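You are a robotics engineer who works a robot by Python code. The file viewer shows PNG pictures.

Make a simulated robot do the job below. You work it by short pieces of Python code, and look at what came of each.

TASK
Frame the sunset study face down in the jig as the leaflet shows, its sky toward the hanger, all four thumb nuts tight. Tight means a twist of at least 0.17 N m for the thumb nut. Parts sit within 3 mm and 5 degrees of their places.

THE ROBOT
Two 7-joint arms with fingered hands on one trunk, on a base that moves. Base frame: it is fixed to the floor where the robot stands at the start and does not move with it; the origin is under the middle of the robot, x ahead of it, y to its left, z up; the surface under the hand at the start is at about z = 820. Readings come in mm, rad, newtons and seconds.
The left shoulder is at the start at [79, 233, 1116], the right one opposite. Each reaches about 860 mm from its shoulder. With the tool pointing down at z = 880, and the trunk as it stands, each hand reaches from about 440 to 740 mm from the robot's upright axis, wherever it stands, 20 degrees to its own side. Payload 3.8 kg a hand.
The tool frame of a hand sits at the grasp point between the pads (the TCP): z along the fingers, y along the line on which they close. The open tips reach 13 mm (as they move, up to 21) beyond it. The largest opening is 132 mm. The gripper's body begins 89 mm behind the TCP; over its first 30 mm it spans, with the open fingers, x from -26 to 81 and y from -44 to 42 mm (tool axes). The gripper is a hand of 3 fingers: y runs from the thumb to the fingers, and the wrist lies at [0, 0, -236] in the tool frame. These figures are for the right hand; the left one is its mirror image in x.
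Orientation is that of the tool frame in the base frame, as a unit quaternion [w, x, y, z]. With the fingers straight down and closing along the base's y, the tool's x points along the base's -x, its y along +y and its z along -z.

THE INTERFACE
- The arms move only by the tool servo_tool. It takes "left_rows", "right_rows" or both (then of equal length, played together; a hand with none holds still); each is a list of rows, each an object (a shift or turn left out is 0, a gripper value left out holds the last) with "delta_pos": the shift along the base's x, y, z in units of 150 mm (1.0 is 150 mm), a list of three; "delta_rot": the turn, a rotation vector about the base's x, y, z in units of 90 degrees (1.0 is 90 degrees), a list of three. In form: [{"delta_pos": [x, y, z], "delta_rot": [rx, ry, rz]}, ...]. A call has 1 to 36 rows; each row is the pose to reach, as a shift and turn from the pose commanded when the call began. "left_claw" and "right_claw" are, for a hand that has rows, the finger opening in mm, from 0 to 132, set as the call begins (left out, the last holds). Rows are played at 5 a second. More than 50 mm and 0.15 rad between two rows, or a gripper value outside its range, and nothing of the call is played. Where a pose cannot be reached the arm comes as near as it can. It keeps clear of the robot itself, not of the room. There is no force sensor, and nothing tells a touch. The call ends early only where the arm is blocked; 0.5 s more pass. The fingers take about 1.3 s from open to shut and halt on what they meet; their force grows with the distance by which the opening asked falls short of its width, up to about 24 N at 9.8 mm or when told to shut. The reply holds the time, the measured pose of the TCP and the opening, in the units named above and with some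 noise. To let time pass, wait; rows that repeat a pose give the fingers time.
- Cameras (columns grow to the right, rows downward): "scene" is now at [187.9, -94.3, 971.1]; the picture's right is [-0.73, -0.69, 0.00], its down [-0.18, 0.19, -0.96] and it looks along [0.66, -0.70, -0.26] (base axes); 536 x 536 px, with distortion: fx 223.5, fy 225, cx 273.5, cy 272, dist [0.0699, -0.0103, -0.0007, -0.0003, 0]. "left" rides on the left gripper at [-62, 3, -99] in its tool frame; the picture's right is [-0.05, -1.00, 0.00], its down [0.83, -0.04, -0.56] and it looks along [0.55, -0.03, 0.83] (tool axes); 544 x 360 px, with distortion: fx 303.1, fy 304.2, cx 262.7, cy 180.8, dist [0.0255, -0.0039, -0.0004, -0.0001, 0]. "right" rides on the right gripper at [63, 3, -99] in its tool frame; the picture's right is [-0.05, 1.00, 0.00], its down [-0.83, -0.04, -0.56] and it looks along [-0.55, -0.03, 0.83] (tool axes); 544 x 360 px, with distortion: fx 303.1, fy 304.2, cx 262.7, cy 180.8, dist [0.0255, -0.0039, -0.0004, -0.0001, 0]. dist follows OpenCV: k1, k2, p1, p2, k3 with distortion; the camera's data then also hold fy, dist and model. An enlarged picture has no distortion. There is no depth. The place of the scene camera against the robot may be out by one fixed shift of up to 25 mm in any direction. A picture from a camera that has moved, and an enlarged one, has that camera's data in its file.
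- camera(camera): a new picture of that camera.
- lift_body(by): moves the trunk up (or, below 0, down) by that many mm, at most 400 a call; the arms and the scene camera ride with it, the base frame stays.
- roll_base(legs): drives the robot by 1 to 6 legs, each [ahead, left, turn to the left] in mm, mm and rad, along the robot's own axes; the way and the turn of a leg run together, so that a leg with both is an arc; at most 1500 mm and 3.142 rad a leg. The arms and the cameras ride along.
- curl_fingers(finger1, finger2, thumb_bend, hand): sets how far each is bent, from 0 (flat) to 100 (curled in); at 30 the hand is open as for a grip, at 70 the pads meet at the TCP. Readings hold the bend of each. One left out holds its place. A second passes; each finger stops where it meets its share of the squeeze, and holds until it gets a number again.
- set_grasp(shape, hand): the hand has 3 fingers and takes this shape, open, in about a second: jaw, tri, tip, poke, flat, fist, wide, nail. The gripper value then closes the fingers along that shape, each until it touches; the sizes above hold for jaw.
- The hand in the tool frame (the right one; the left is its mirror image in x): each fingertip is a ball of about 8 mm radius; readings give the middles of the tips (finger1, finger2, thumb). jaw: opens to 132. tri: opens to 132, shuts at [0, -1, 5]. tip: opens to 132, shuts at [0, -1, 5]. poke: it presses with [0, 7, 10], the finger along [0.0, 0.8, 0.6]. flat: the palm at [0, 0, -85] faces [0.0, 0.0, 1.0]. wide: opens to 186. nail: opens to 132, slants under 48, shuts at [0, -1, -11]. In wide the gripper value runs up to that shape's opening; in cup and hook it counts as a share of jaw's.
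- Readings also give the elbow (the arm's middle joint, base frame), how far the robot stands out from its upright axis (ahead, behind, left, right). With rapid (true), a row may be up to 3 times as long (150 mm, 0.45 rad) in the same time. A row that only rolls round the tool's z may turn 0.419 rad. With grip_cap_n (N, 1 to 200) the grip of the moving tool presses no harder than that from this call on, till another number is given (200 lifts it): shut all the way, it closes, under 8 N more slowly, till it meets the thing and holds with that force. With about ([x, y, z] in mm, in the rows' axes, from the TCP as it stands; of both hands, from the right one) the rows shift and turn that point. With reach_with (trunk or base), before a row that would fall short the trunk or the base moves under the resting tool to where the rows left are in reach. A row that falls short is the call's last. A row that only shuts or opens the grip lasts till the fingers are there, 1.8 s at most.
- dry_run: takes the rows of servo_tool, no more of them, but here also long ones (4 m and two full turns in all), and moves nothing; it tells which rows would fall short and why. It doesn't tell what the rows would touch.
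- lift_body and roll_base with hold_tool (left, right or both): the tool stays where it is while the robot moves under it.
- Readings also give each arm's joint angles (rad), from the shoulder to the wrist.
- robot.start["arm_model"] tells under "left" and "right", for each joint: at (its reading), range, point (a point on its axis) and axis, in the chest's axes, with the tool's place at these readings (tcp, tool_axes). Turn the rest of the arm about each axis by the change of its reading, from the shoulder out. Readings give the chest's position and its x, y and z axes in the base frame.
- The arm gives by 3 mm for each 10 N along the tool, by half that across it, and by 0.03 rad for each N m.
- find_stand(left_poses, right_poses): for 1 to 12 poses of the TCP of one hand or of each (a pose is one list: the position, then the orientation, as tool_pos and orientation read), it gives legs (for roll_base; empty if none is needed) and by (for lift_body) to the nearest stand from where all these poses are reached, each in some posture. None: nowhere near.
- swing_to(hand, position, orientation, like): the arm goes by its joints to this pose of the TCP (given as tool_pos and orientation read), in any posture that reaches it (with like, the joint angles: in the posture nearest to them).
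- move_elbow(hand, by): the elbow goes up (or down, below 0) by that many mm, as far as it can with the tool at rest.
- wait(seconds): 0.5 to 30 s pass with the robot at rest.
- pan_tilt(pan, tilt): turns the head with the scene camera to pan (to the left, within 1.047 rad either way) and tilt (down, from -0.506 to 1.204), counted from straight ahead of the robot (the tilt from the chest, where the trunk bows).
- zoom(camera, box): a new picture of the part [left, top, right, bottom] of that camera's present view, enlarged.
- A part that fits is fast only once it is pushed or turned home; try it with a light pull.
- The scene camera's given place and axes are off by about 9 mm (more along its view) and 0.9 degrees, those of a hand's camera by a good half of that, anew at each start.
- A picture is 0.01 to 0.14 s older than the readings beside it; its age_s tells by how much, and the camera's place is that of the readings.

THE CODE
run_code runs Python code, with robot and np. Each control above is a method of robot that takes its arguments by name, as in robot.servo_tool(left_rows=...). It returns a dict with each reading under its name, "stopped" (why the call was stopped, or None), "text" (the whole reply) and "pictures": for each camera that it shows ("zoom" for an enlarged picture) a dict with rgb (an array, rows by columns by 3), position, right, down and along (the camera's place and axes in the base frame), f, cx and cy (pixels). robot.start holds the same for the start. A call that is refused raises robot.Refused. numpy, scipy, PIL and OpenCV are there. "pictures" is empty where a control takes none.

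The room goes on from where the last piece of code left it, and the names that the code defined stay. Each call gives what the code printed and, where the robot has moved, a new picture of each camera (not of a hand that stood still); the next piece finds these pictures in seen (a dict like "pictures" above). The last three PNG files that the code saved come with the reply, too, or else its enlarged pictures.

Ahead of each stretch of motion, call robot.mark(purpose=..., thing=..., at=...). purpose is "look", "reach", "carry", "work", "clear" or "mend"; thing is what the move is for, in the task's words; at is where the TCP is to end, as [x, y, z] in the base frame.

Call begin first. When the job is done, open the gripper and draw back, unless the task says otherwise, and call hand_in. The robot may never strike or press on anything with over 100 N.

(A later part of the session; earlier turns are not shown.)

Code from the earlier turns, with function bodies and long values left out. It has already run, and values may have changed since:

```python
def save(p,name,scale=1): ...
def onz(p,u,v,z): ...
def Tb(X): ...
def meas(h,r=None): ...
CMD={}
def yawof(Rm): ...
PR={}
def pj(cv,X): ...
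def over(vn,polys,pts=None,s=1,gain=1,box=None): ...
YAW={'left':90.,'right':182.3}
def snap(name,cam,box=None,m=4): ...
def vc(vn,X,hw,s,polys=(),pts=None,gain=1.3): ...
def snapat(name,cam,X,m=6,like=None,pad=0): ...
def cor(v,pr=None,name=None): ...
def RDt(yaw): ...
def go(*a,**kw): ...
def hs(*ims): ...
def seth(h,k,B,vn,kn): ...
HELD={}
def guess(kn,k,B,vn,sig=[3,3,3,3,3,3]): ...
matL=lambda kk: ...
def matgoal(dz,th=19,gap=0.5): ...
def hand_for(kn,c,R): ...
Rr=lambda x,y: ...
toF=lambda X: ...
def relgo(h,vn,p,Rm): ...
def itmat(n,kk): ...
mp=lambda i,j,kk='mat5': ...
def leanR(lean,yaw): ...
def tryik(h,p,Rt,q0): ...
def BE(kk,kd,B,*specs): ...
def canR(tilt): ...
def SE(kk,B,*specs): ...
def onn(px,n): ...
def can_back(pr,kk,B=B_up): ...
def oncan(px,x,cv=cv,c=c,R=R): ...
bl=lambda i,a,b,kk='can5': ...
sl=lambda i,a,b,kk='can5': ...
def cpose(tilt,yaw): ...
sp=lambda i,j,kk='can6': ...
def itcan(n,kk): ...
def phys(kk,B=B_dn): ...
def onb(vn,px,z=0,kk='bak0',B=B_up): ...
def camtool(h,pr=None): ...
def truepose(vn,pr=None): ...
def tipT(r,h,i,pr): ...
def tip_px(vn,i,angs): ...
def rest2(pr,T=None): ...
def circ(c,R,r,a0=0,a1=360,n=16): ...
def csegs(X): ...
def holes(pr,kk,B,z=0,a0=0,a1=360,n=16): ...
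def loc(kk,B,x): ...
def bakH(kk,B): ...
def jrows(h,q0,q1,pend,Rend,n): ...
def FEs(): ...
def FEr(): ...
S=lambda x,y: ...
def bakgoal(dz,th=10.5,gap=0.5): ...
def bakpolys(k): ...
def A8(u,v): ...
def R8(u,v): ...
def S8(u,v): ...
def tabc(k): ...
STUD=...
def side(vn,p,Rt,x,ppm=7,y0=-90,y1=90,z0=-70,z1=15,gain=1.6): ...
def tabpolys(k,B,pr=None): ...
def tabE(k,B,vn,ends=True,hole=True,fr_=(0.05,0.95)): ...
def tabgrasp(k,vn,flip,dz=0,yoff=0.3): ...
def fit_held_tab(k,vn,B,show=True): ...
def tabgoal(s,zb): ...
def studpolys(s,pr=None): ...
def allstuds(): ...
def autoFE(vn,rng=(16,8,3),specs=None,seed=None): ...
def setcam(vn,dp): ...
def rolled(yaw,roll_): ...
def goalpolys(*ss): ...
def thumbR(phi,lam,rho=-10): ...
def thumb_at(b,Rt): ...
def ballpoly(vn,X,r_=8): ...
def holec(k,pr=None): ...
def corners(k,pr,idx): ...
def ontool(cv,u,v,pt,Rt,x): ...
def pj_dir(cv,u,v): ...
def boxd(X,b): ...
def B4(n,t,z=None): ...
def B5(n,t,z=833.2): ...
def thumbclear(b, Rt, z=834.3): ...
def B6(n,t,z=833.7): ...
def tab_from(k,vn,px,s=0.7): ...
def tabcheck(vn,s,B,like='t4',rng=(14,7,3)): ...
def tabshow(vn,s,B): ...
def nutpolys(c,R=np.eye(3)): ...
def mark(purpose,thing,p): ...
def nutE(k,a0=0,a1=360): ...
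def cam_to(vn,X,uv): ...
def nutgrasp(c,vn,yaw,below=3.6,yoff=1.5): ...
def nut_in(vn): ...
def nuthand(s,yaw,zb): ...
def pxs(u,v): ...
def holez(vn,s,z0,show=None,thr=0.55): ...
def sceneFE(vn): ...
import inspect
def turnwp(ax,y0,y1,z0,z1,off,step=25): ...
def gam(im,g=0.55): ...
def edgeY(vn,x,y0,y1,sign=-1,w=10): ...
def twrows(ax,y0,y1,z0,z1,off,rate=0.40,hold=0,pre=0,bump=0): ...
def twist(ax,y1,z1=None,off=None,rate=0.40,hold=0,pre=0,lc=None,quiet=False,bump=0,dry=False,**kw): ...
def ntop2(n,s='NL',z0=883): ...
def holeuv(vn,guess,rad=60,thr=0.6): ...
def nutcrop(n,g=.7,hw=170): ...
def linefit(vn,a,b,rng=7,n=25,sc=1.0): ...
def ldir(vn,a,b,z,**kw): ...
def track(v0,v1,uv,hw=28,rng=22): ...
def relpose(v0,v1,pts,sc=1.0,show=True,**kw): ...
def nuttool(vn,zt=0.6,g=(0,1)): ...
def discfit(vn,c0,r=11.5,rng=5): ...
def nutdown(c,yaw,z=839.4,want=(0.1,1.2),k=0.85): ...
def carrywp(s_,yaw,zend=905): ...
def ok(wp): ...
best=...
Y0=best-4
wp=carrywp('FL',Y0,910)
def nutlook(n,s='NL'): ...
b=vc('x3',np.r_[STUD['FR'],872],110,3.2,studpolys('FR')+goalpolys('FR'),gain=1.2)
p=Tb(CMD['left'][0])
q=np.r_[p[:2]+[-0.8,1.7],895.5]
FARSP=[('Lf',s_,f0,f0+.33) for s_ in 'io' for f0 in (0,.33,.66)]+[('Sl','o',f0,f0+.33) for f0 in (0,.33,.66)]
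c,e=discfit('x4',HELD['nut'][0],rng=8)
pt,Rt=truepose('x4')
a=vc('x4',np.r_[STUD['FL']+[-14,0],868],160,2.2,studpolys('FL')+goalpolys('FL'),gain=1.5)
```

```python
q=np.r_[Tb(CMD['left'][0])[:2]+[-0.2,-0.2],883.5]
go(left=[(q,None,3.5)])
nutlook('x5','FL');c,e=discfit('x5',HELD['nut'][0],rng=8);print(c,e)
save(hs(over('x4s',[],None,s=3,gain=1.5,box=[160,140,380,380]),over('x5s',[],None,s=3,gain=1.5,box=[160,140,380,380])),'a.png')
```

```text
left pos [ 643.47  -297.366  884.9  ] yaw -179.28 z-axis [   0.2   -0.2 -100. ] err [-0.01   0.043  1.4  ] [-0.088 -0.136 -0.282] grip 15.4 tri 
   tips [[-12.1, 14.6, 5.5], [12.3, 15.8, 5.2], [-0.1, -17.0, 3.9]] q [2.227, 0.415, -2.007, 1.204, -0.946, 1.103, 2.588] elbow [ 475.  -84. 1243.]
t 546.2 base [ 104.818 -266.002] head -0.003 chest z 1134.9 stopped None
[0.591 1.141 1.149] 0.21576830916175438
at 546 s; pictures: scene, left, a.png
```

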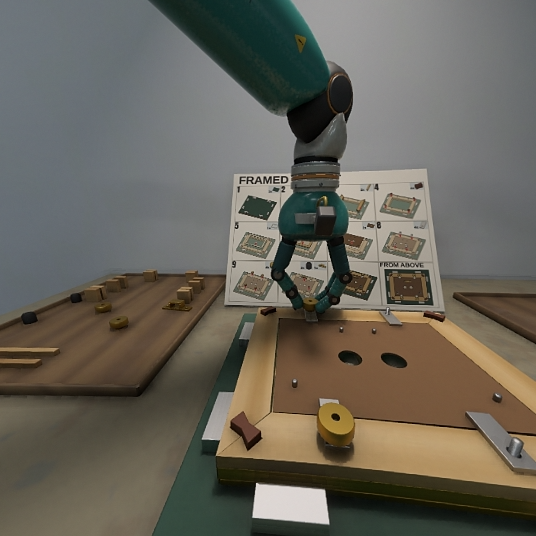

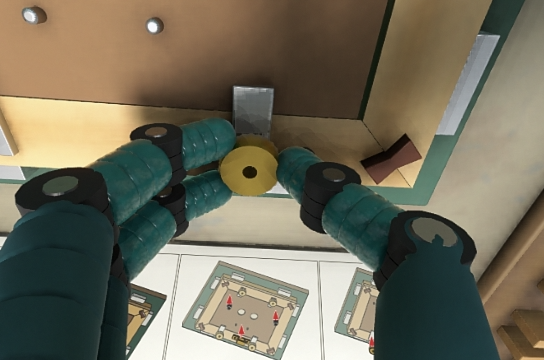

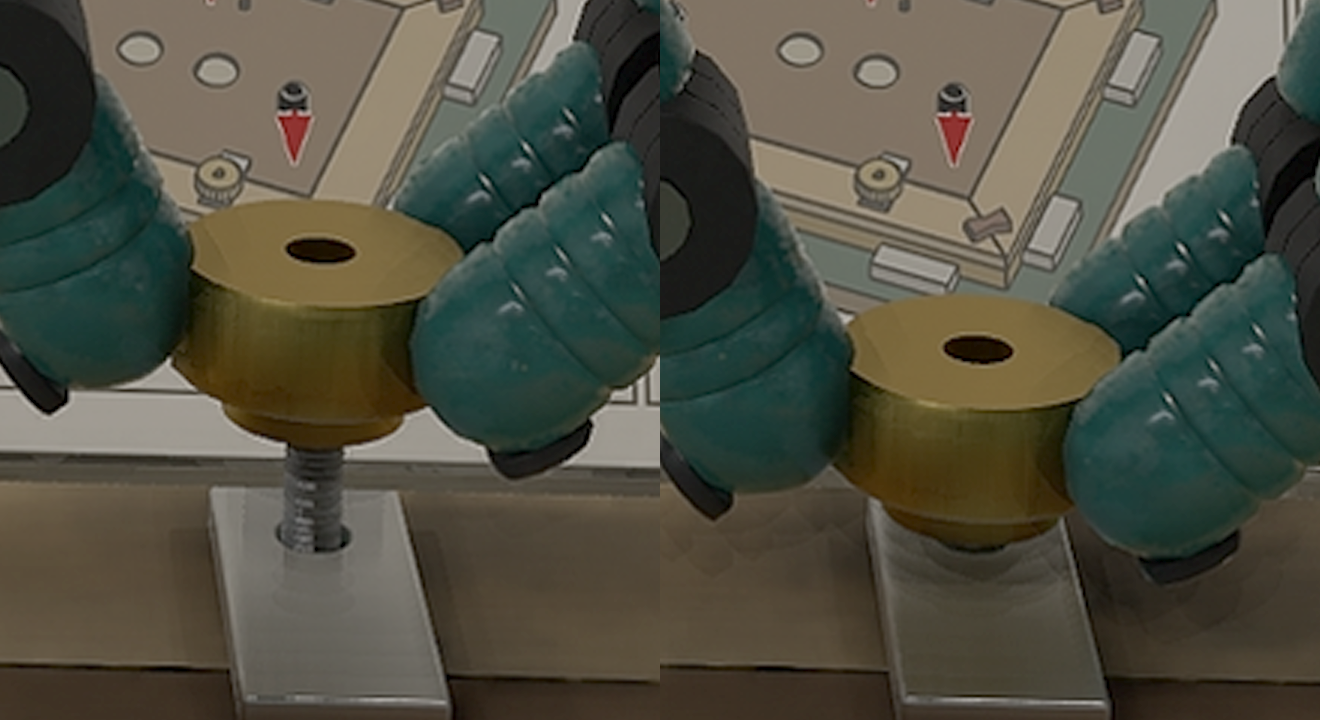

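```python
def fartop(vn,s,z0=884,nend=None):
    """nut top from a far scene view, against the bright upper edge of the tab's inner end"""
    cv=cor(vn);C=cv['position'];Y,uv=holez(vn,s,z0)
    e=pj(cv,np.r_[STUD[s]+[-35,0],867.9])[0];x=int(e[0]);g=cv['rgb'][...,2].astype(float);y0=int(e[1])-22;prof=g[y0:y0+44,x-14:x+14].mean(1)
    d=prof[2:-2]-0.5*(prof[:-4]+prof[4:]);i=int(np.argmax(d))+2;w=prof[i-2:i+3]-prof[i-2:i+3].min();y=y0+(np.arange(i-2,i+3)*w).sum()/w.sum()
    X=onz(cv,x,y,867.9);k=(C[2]-Y[2])/(Y[0]-C[0])
    return (Y[2]+((nend if nend else X[0])-X[0])*(C[2]-867.9)/(X[0]-C[0])).round(2),X[0].round(2),round(y,1)
cam_to('x4s',np.r_[STUD['FL'],867.9],np.array([313.5,538])/3+[160,140]);t=fartop('x4s','FL',894);print(t);NE={'FL':t[1]}
print(fartop('x5s','FL',nend=NE['FL']))
HELD['nut']=(np.array([0.5,1.15,1.1]),HELD['nut'][1])
ax=Tb(CMD['left'][0])[:2]+(RDt(YAW['left'])@HELD['nut'][0])[:2];print(ax,YAW)
for y in (-130,-135,-140,-145): twist(ax,y,882.7,dry=True)
```

```text
(np.float64(893.69), np.float64(618.07), np.float64(372.8))
(np.float64(885.44), np.float64(616.3), np.float64(373.9))
[ 644.001 -298.55 ] {'left': 181, 'right': 90}
every row is in reach
left fingertips at the last pose, as now bent (base frame): [[470.0, -545.0, 878.0], [492.0, -535.0, 878.0], [467.0, -511.0, 879.0]]
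every row is in reach
left fingertips at the last pose, as now bent (base frame): [[469.0, -545.0, 878.0], [491.0, -537.0, 878.0], [468.0, -511.0, 879.0]]
every row is in reach
left fingertips at the last pose, as now bent (base frame): [[467.0, -544.0, 878.0], [490.0, -538.0, 878.0], [469.0, -510.0, 879.0]]
every row is in reach
left fingertips at the last pose, as now bent (base frame): [[466.0, -543.0, 878.0], [489.0, -539.0, 878.0], [471.0, -510.0, 879.0]]
at 546 s; pictures: scene
```

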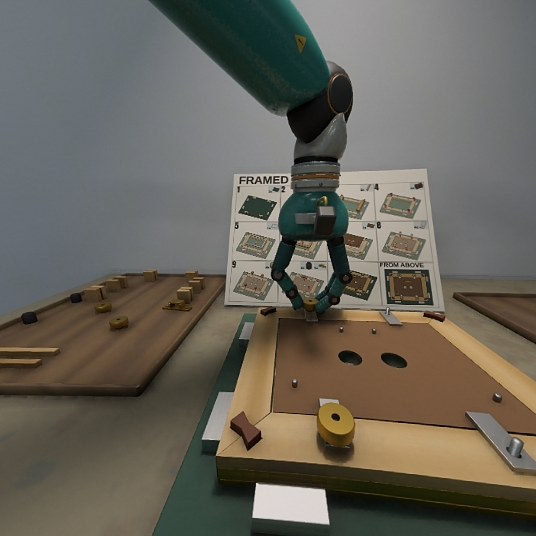

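```python
mark('work','thumb nut',np.r_[ax,883])
r=twist(ax,-141,882.9)
nutlook('x6','FL');print(discfit('x6',HELD['nut'][0],rng=8),fartop('x6s','FL',nend=NE['FL']))
save(hs(over('x5s',[],None,s=3,gain=1.5,box=[160,160,380,400]),over('x6s',[],None,s=3,gain=1.5,box=[160,160,380,400])),'a.png')
save(hs(nutcrop('x5'),nutcrop('x6')),'b.png',2.1)
```

```text
left pos [ 642.184 -297.154  885.5  ] yaw -141.04 z-axis [   0.2   -0.3 -100. ] err [-0.705  0.817  2.6  ] [-0.196 -0.118 -0.039] grip 15.1 tri 
   tips [[-12.1, 14.6, 5.5], [12.3, 15.8, 5.2], [-0.1, -17.0, 3.9]] q [1.958, 0.478, -1.51, 1.227, -1.419, 1.4, -2.883] elbow [ 493.  -43. 1164.]
t 549.6 base [ 104.818 -266.002] head -0.003 chest z 1132.4 stopped None
(array([0.741, 1.126, 1.245]), np.float64(0.2298730264605604)) (np.float64(884.7), np.float64(616.31), np.float64(373.4))
at 550 s; pictures: scene, left, a.png, b.png
```

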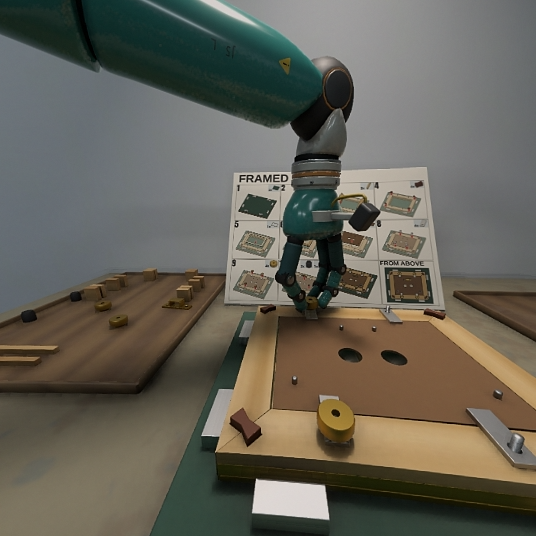

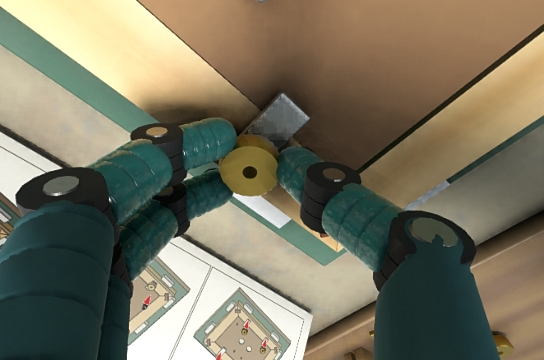

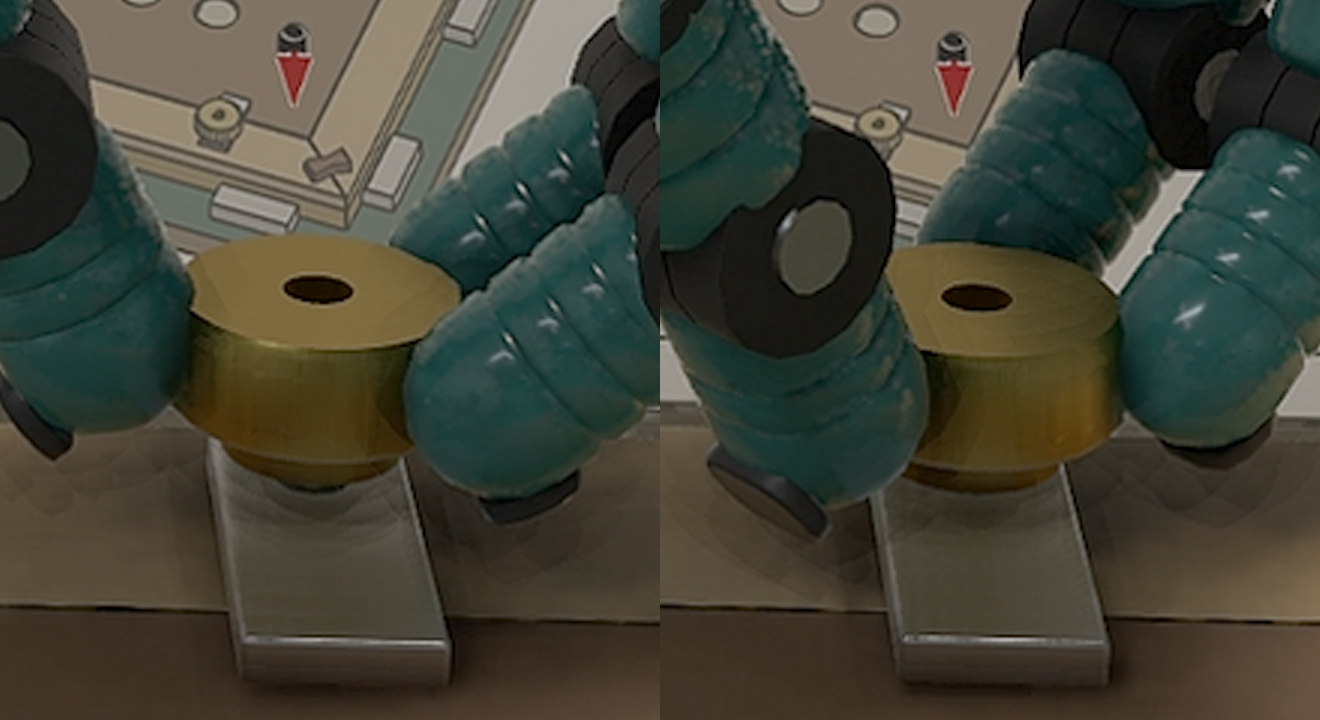

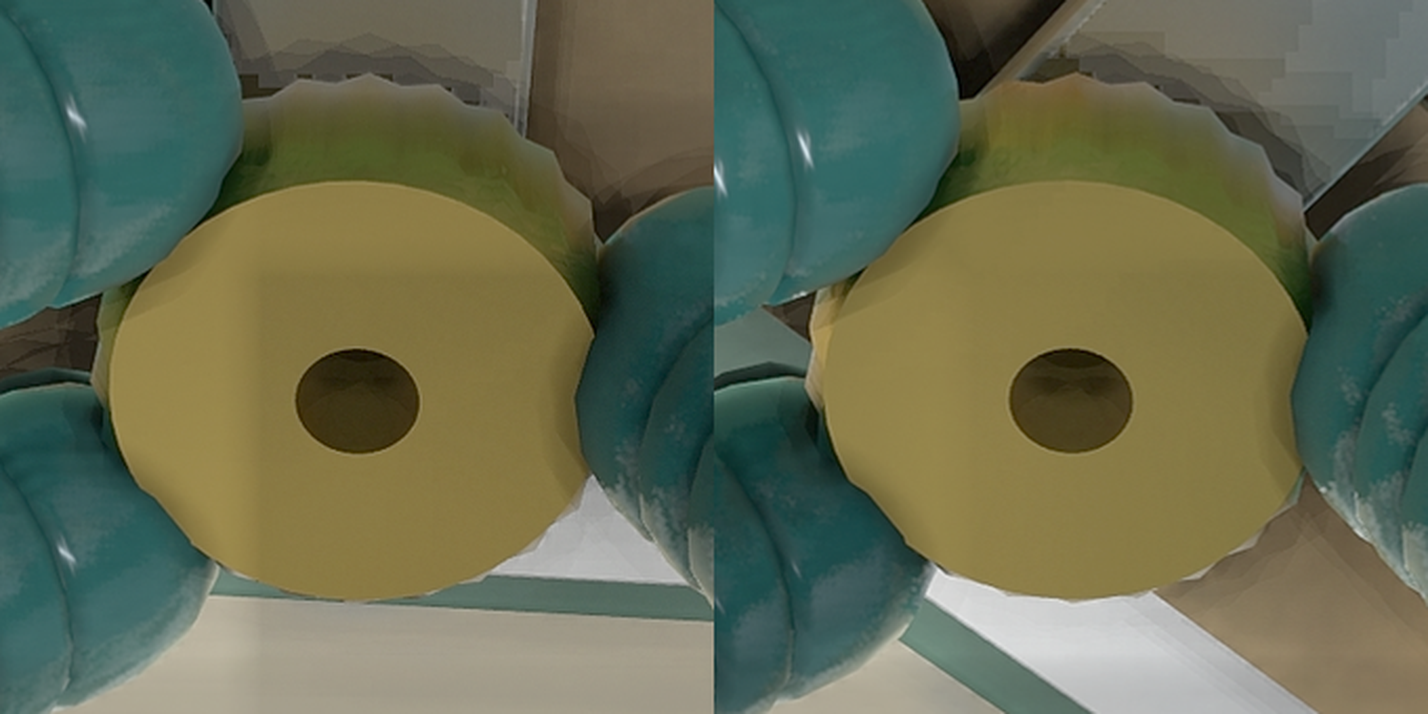

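```python
OFF=np.array([0.3,0.9,1.2]);HELD['nut']=(OFF,HELD['nut'][1]);LOG=[]
def axnow(off=OFF): return Tb(CMD['left'][0])[:2]+(RDt(YAW['left'])@off)[:2]
def sig(r):
    t=r['left_fingertips'];y=(yawof(meas('left')[1])-YAW['left']+180)%360-180;return 'fingers %.1f %.1f lag %.2f j7 %.2f'%(t[0][1],t[1][1],y,r['left_joint angles'][6])
def unwind(s_,ax,y,z,name,top=None):
    twist(ax,y,z,pre=1,lc=28,bump=2,quiet=True);nutlook(name,s_)
    c,e=discfit(name,OFF,rng=14);c,e=discfit(name,c,rng=5)
    print(name,'open: nut in hand',c.round(2),round(e,2),'axis would be',axnow(c),top(name+'s') if top else '');return c
def stroke(s_,ax,y,z,name,cap=12,top=None,lc=0,pre=1,**kw):
    r=twist(ax,y,z,pre=pre,lc=lc,grip_cap_n=cap,quiet=True,**kw);nutlook(name,s_)
    c,e=discfit(name,OFF,rng=14);print(name,'held: nut in hand',c.round(2),round(e,2),sig(r),top(name+'s') if top else '');return c
topFL=lambda n:fartop(n,'FL',nend=NE['FL'])
twist(ax,196,884.6,dry=True)
c=unwind('FL',ax,196,884.6,'x7',topFL)
d=axnow(c)-ax;print(d)
if np.linalg.norm(d)<2:
    ax=ax+0.5*d
    c=stroke('FL',ax,-141,884.0,'x8',top=topFL)
    c=unwind('FL',ax,196,884.0,'x9',topFL)
save(hs(nutcrop('x7'),nutcrop('x8')),'b.png',2.1)
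```

```text
every row is in reach
left fingertips at the last pose, as now bent (base frame): [[461.0, -540.0, 880.0], [485.0, -544.0, 880.0], [477.0, -509.0, 881.0]]
x7 open: nut in hand [1.05 0.67 0.79] 0.22 axis would be [ 644.659 -298.125] (np.float64(884.69), np.float64(616.23), np.float64(374.6))
[0.659 0.425]
x8 held: nut in hand [0.84 1.32 0.57] 0.24 fingers 15.1 15.8 lag -0.17 j7 -2.90 (np.float64(883.61), np.float64(617.23), np.float64(371.7))
x9 open: nut in hand [ 0.79 -0.47  0.73] 0.24 axis would be [ 644.42  -296.884] (np.float64(883.86), np.float64(616.42), np.float64(373.2))
at 563 s; pictures: scene, left, b.png
```

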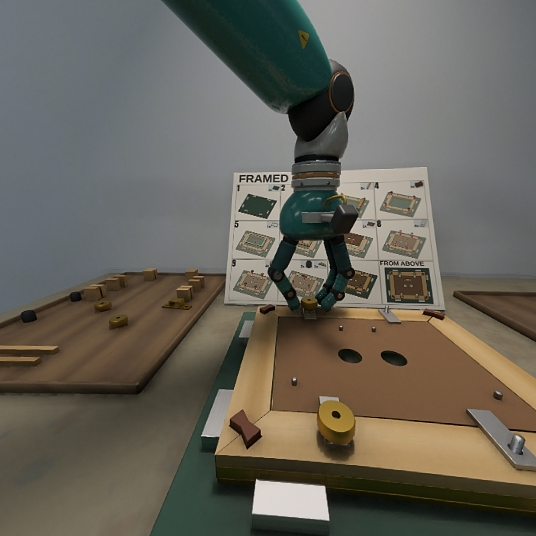

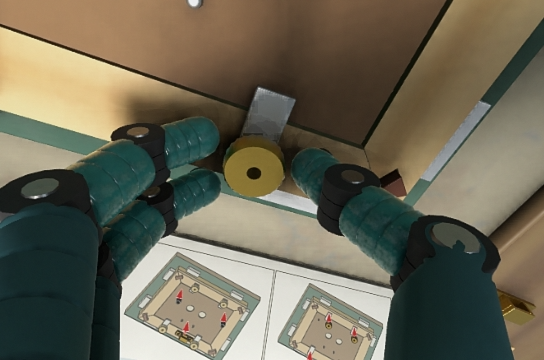

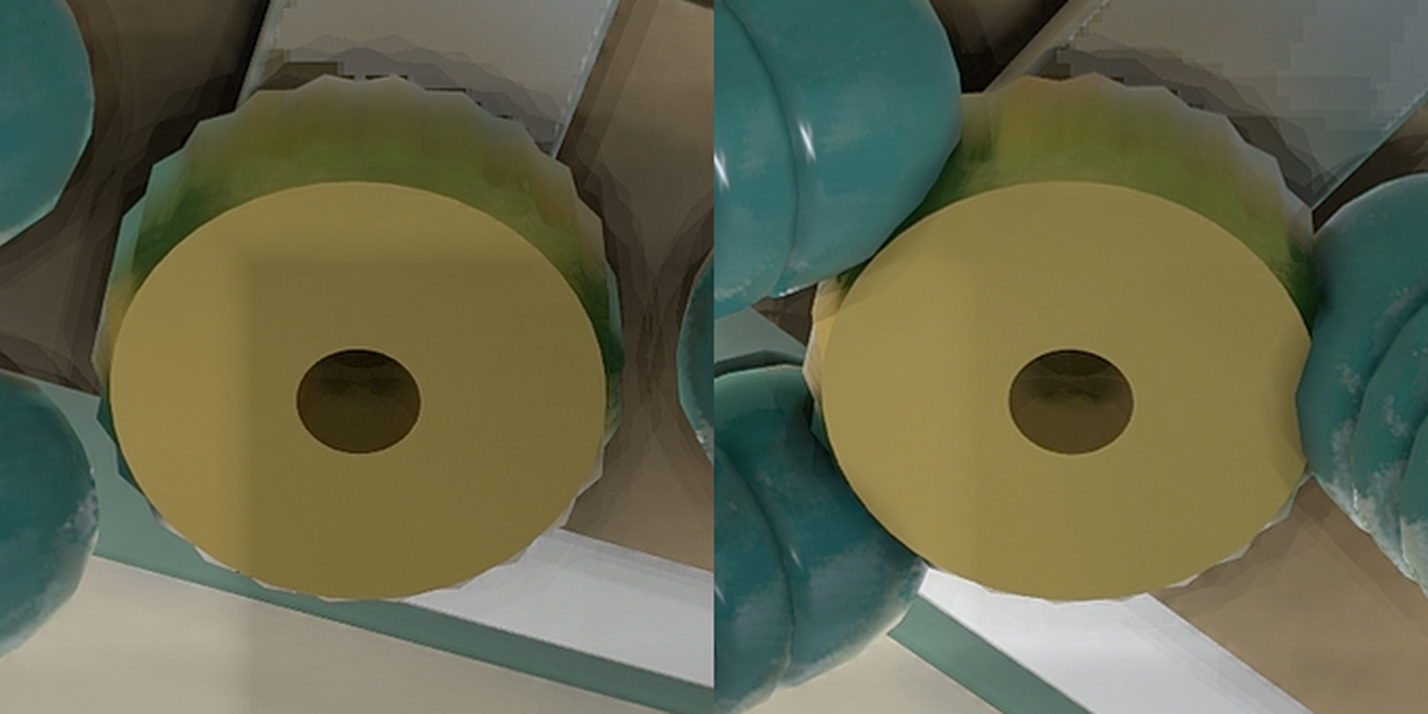

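```python
ax=ax+[0,0.3]
c=stroke('FL',ax,-141,883.4,'x10',top=topFL)
c=unwind('FL',ax,196,883.4,'x11',topFL)
c=stroke('FL',ax,-141,882.9,'x12',top=topFL)
save(hs(nutcrop('x11'),nutcrop('x12')),'b.png',2.1)
save(hs(over('x10s',[],None,s=3,gain=1.5,box=[160,160,380,400]),over('x12s',[],None,s=3,gain=1.5,box=[160,160,380,400])),'a.png')
```

```text
x10 held: nut in hand [ 0.56 -1.13  0.8 ] 0.2 fingers 13.1 14.3 lag -0.28 j7 -2.90 (np.float64(883.24), np.float64(615.78), np.float64(374.8))
x11 open: nut in hand [ 0.39 -0.05  0.97] 0.23 axis would be [ 644.158 -297.094] (np.float64(883.24), np.float64(615.74), np.float64(375.0))
x12 held: nut in hand [-0.32 -0.47  0.68] 0.18 fingers 14.4 14.1 lag 0.07 j7 -2.88 (np.float64(882.74), np.float64(614.89), np.float64(376.4))
at 576 s; pictures: scene, left, b.png, a.png
```

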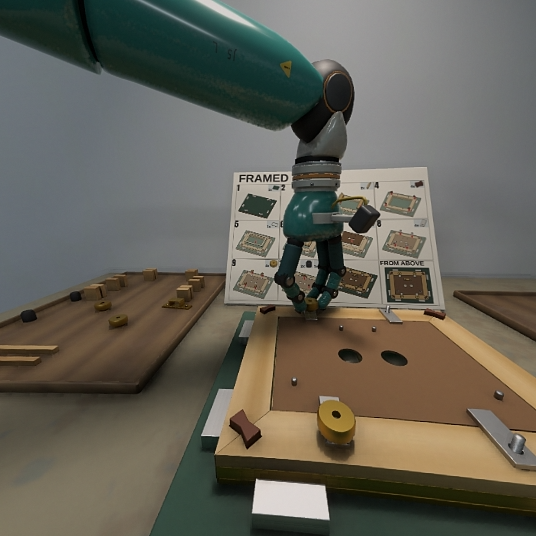

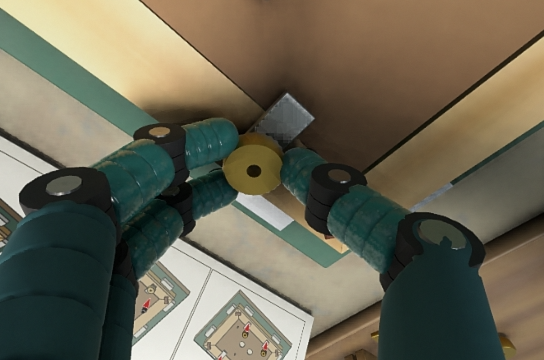

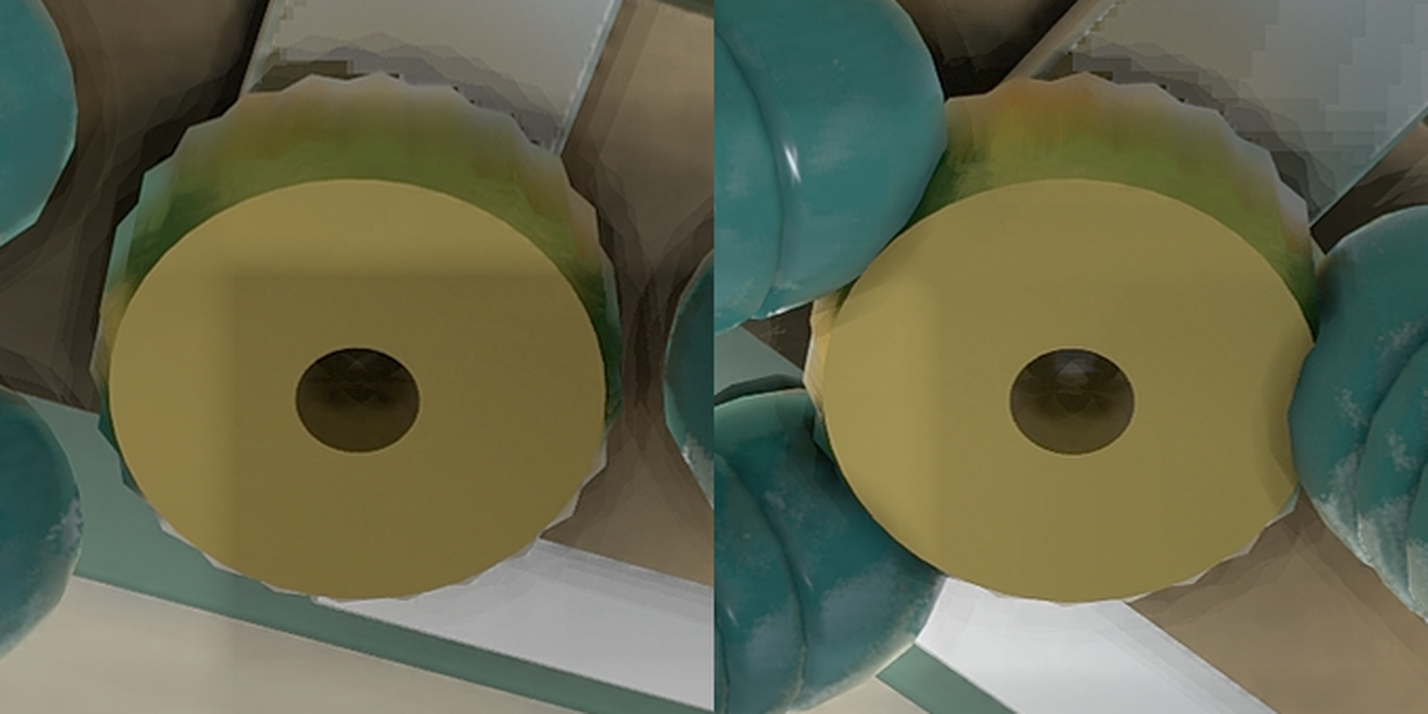

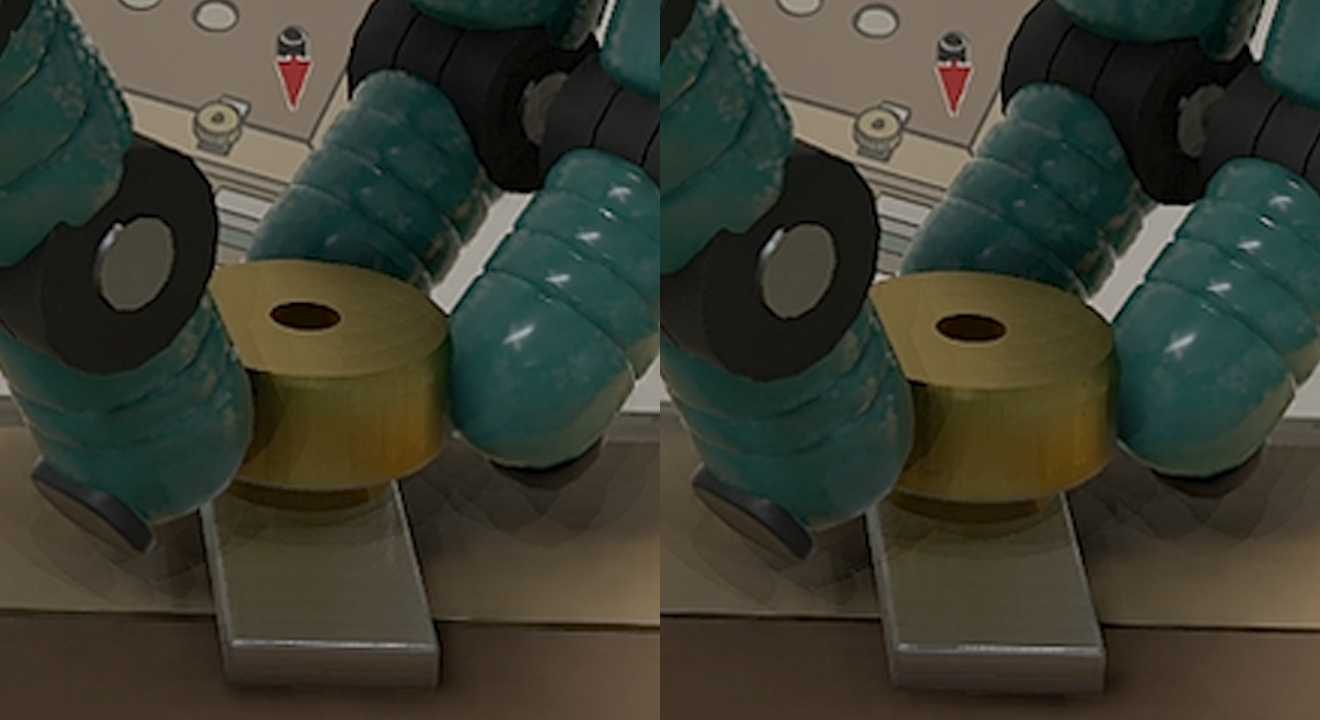

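```python
c=unwind('FL',ax,75,882.9,'x13',topFL)
d=axnow(c)-ax;print(d)
c=stroke('FL',ax+0.5*d,-85,882.8,'x14',cap=200,top=None,rate=0.3)
save(hs(nutcrop('x13'),nutcrop('x14')),'b.png',2.1)
save(hs(over('x12s',[],None,s=3,gain=1.5,box=[160,160,380,400]),over('x14s',[],None,s=3,gain=1.5,box=[160,160,380,400])),'a.png')
```

```text
Traceback (most recent call last):
  File "code308", line 8, in unwind
    print(name,'open: nut in hand',c.round(2),round(e,2),'axis would be',axnow(c),top(name+'s') if top else '');return c
                                                                                  ~~~^^^^^^^^^^
  File "code308", line 12, in <lambda>
    topFL=lambda n:fartop(n,'FL',nend=NE['FL'])
                   ~~~~~~^^^^^^^^^^^^^^^^^^^^^^
  File "code306", line 3, in fartop
    cv=cor(vn);C=cv['position'];Y,uv=holez(vn,s,z0)
                                     ~~~~~^^^^^^^^^
  File "code265", line 8, in holez
    cand=[i for i in range(1,n) if st[i,4]>3*sc*sc];i=min(cand,key=lambda i:np.linalg.norm(cen[i]+[x0,y0]-c0))
                                                      ~~~^^^^^^^^^^^^^^^^^^^^^^^^^^^^^^^^^^^^^^^^^^^^^^^^^^^^^
ValueError: min() iterable argument is empty
at 579 s; pictures: scene, left, 6092_zoom.png, 6093_zoom.png, 6094_zoom.png
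```

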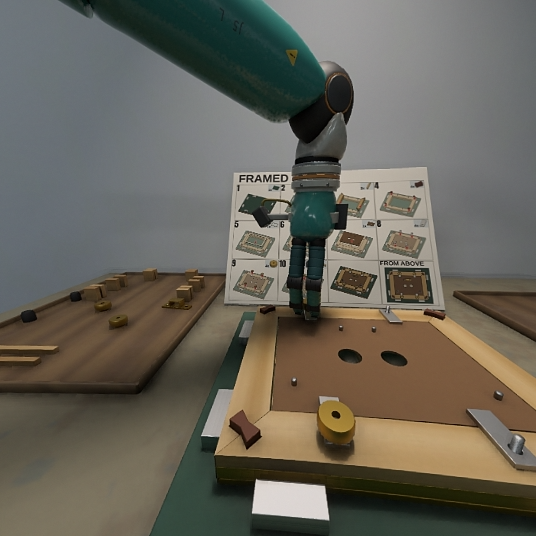

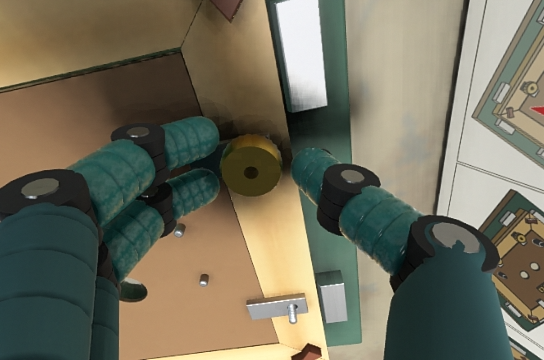

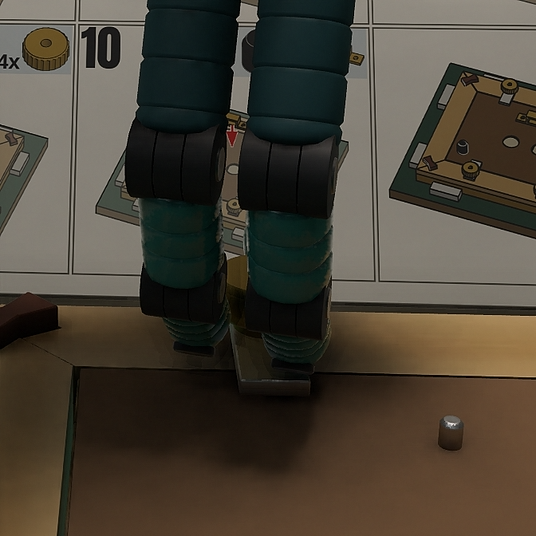

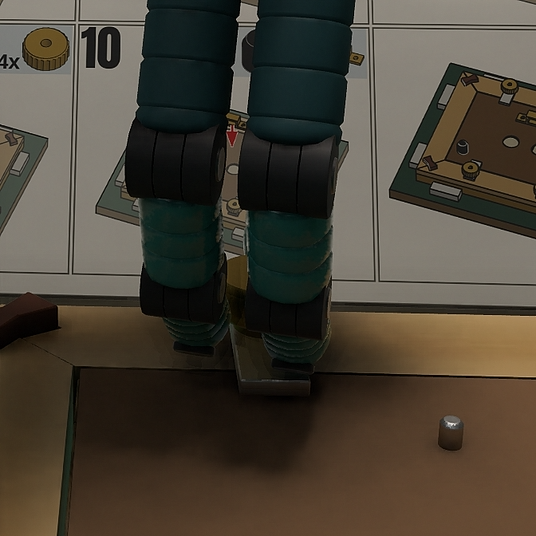

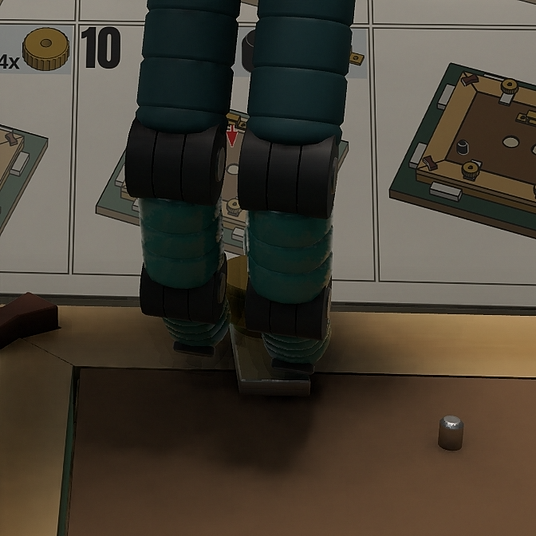

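```python
c,e=discfit('x13',OFF,rng=14);c,e=discfit('x13',c,rng=5);d=axnow(c)-ax;print(c,e,d)
c=stroke('FL',ax+0.5*d,-85,882.8,'x14',cap=200,top=None,rate=0.3)
def nutcrop(n,g=.7,hw=170):
    cv=cor(n);pt,Rt=truepose(n);c,e=discfit(n,OFF,rng=14);c,e=discfit(n,c,rng=8);x,y=pj(cv,pt+Rt@c)[0].round().astype(int)
    return gam(cv['rgb'][y-hw-20:y+hw-20,x-hw:x+hw],g)
save(hs(nutcrop('x13'),nutcrop('x14')),'b.png',2.1)
save(hs(over('x12s',[],None,s=3,gain=1.5,box=[160,160,380,400]),over('x14s',[],None,s=3,gain=1.5,box=[160,160,380,400])),'a.png')
```

```text
[0.785 0.669 1.225] 0.17748026498568417 [ 0.098 -0.528]
x14 held: nut in hand [1.28 0.86 1.13] 0.23 fingers 14.5 14.7 lag 0.27 j7 -1.91
at 582 s; pictures: scene, left, b.png, a.png
```

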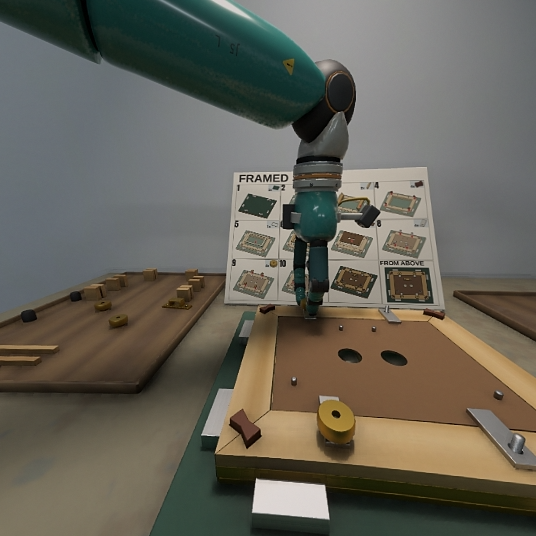

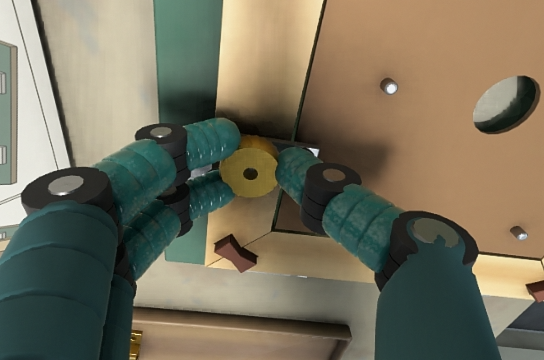

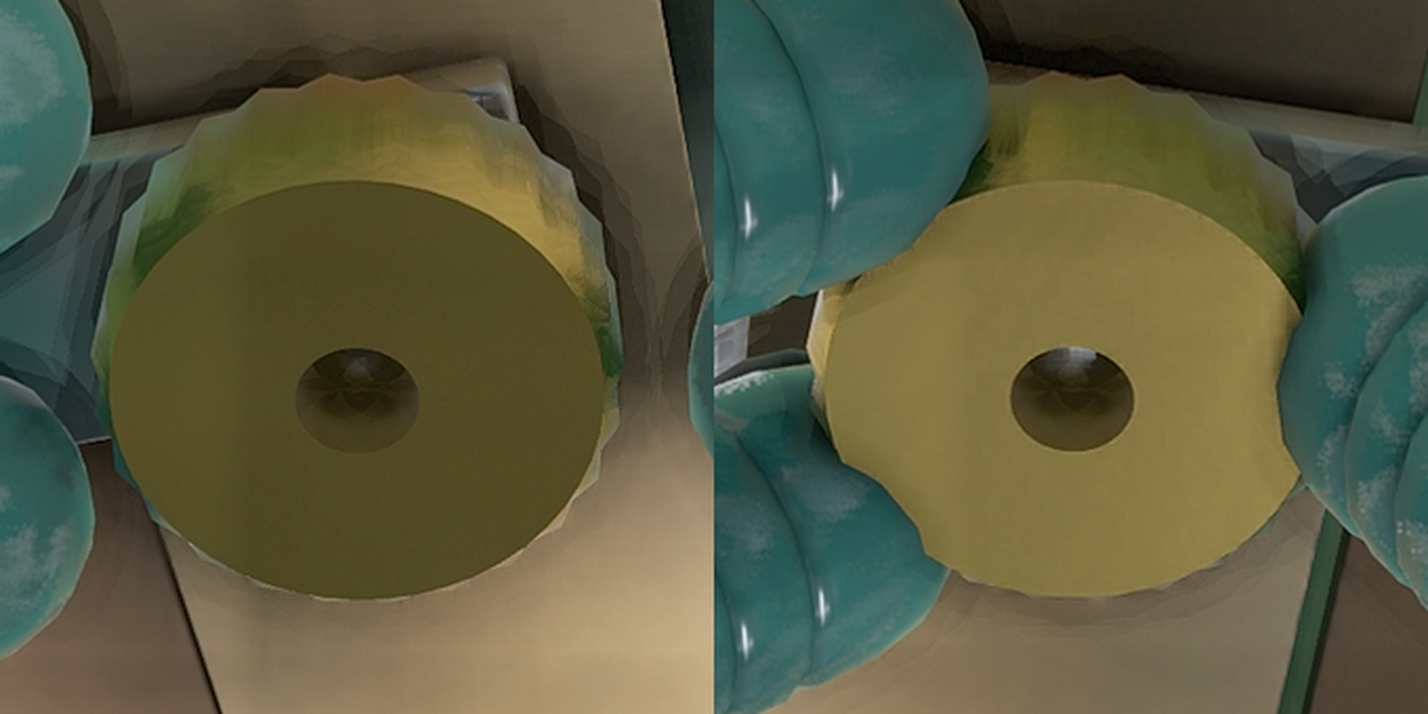

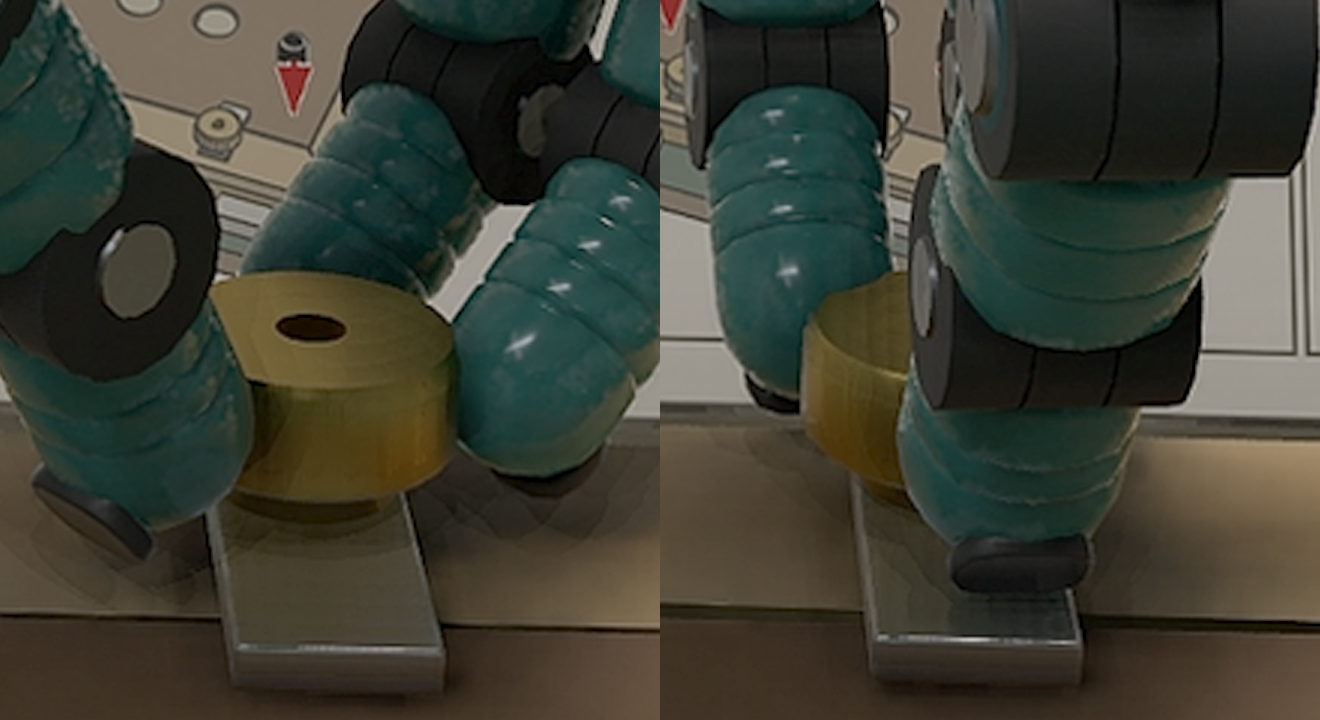

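```python
save(gam(cor('x14')['rgb'][300:1000,650:1500],.7),'a.png',1.7)
for n in ('x5s','x12s','x13s','x14s'):
    cv=cor(n);print(n,cv['position'],cv['cx'],cv['cy'])
save(hs(gam(cor('x13s')['rgb'][230:460,30:480],.7),gam(cor('x14s')['rgb'][230:460,30:480],.7)),'b.png',1.65)
```

```text
x5s [ 337.384 -265.24  1021.745] 46.38802512486189 85.43720956360511
x12s [ 337.517 -265.294 1018.342] 46.07859482376824 98.47255161875502
x13s [ 337.333 -265.372 1018.743] 46.52535988650809 97.10406913797125
x14s [ 337.201 -265.32  1018.343] 46.122631016061206 98.70260587617149
at 582 s; pictures: a.png, b.png
```

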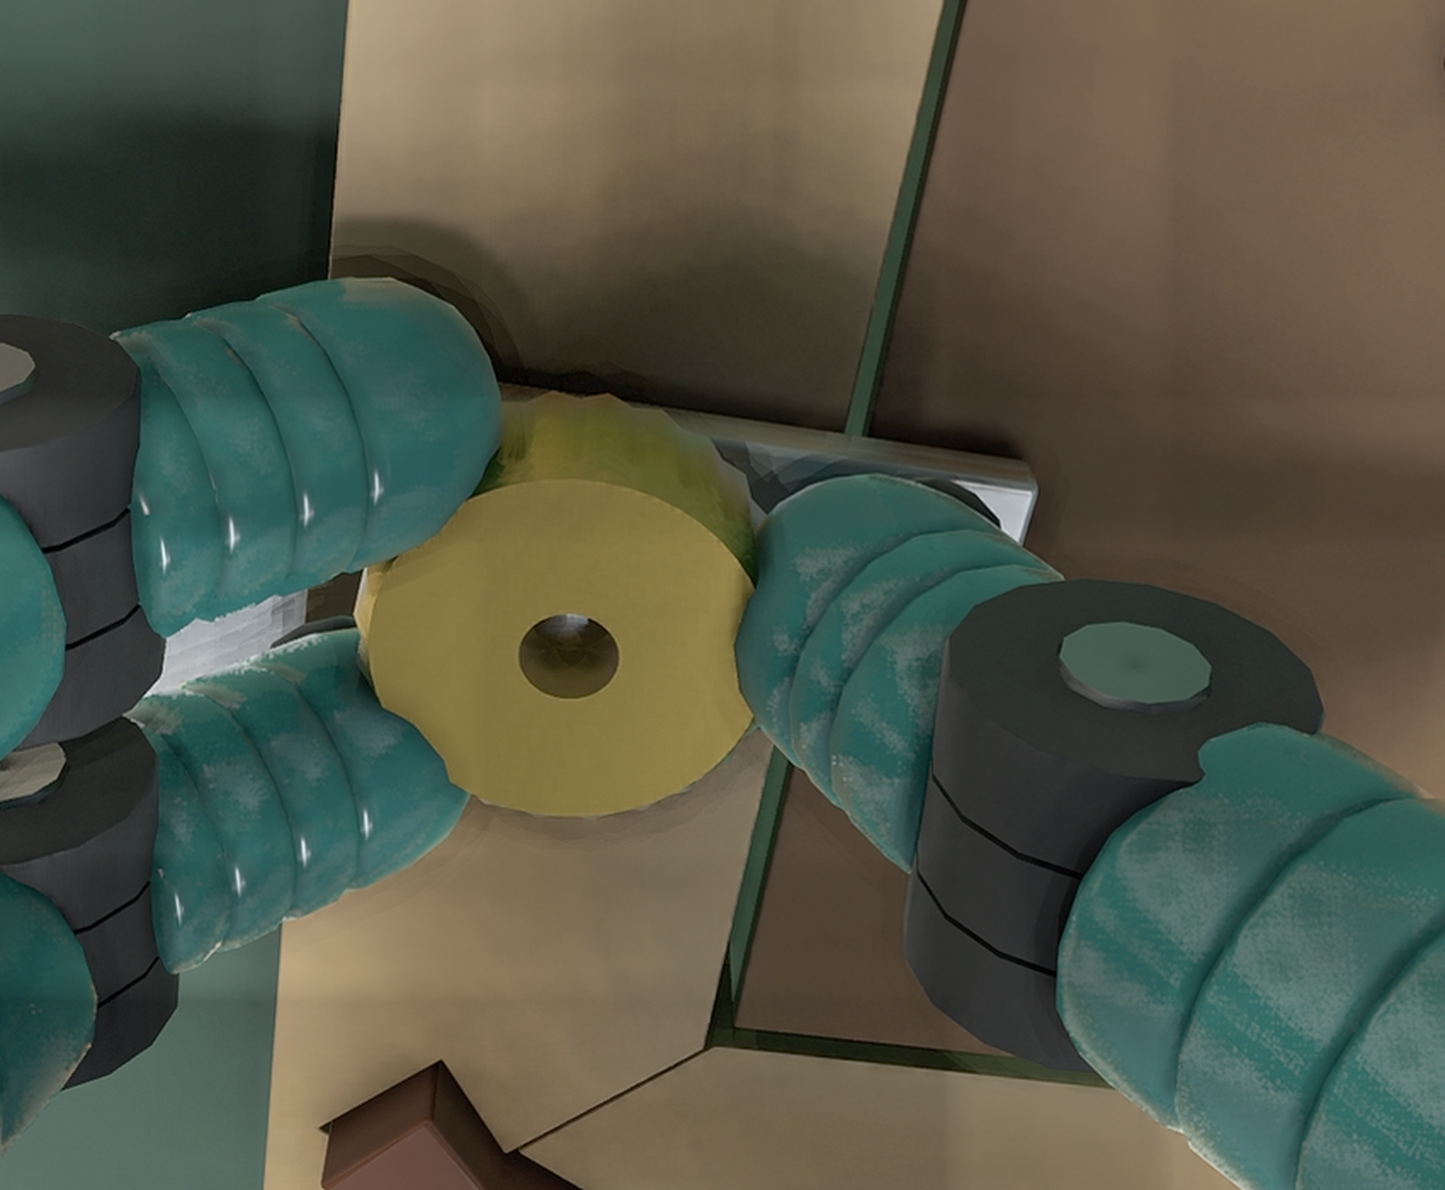

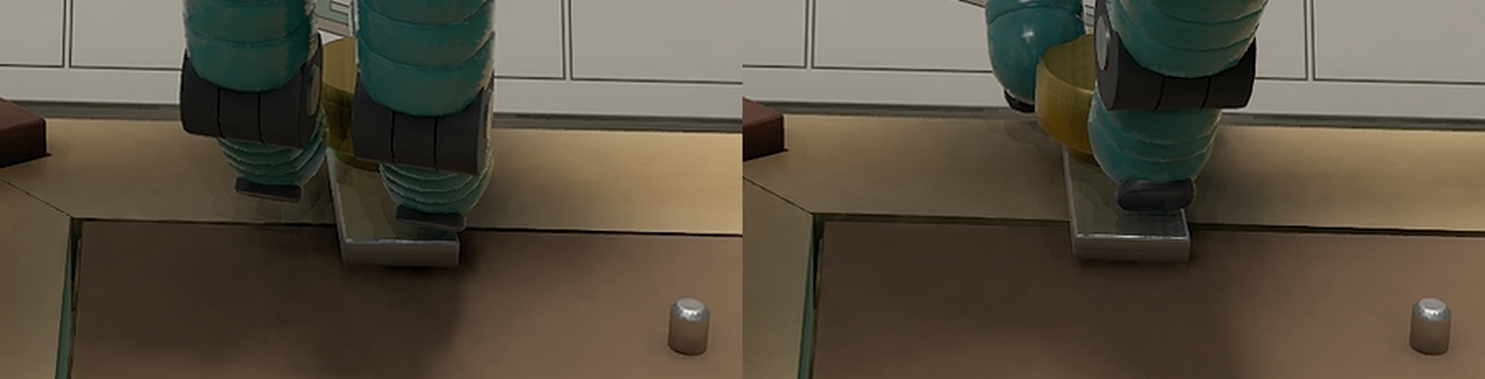

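```python
def U(u,v,s=1.7,o=(650,300)): return (u/s+o[0],v/s+o[1])
for k,(a,b,z) in dict(tab=((680,411),(1000,457),863.9),rail=((940,20),(850,420),863.9),out=((349,20),(332,260),863.9)).items():
    r_=ldir('x14',U(*a),U(*b),z,rng=4);print(k,round(r_[0],2),r_[1],r_[2])
save(gam(cor('x3')['rgb'][200:650,600:1500],.7),'a.png',1.6)
```

```text
tab 178.92 [ 638.438 -302.677  863.9  ] [ 617.616 -302.284  863.9  ]
rail 89.47 [ 627.718 -328.783  863.9  ] [ 627.95  -303.493  863.9  ]
out 89.2 [ 660.813 -323.943  863.9  ] [ 661.017 -309.452  863.9  ]
at 582 s; pictures: a.png
```

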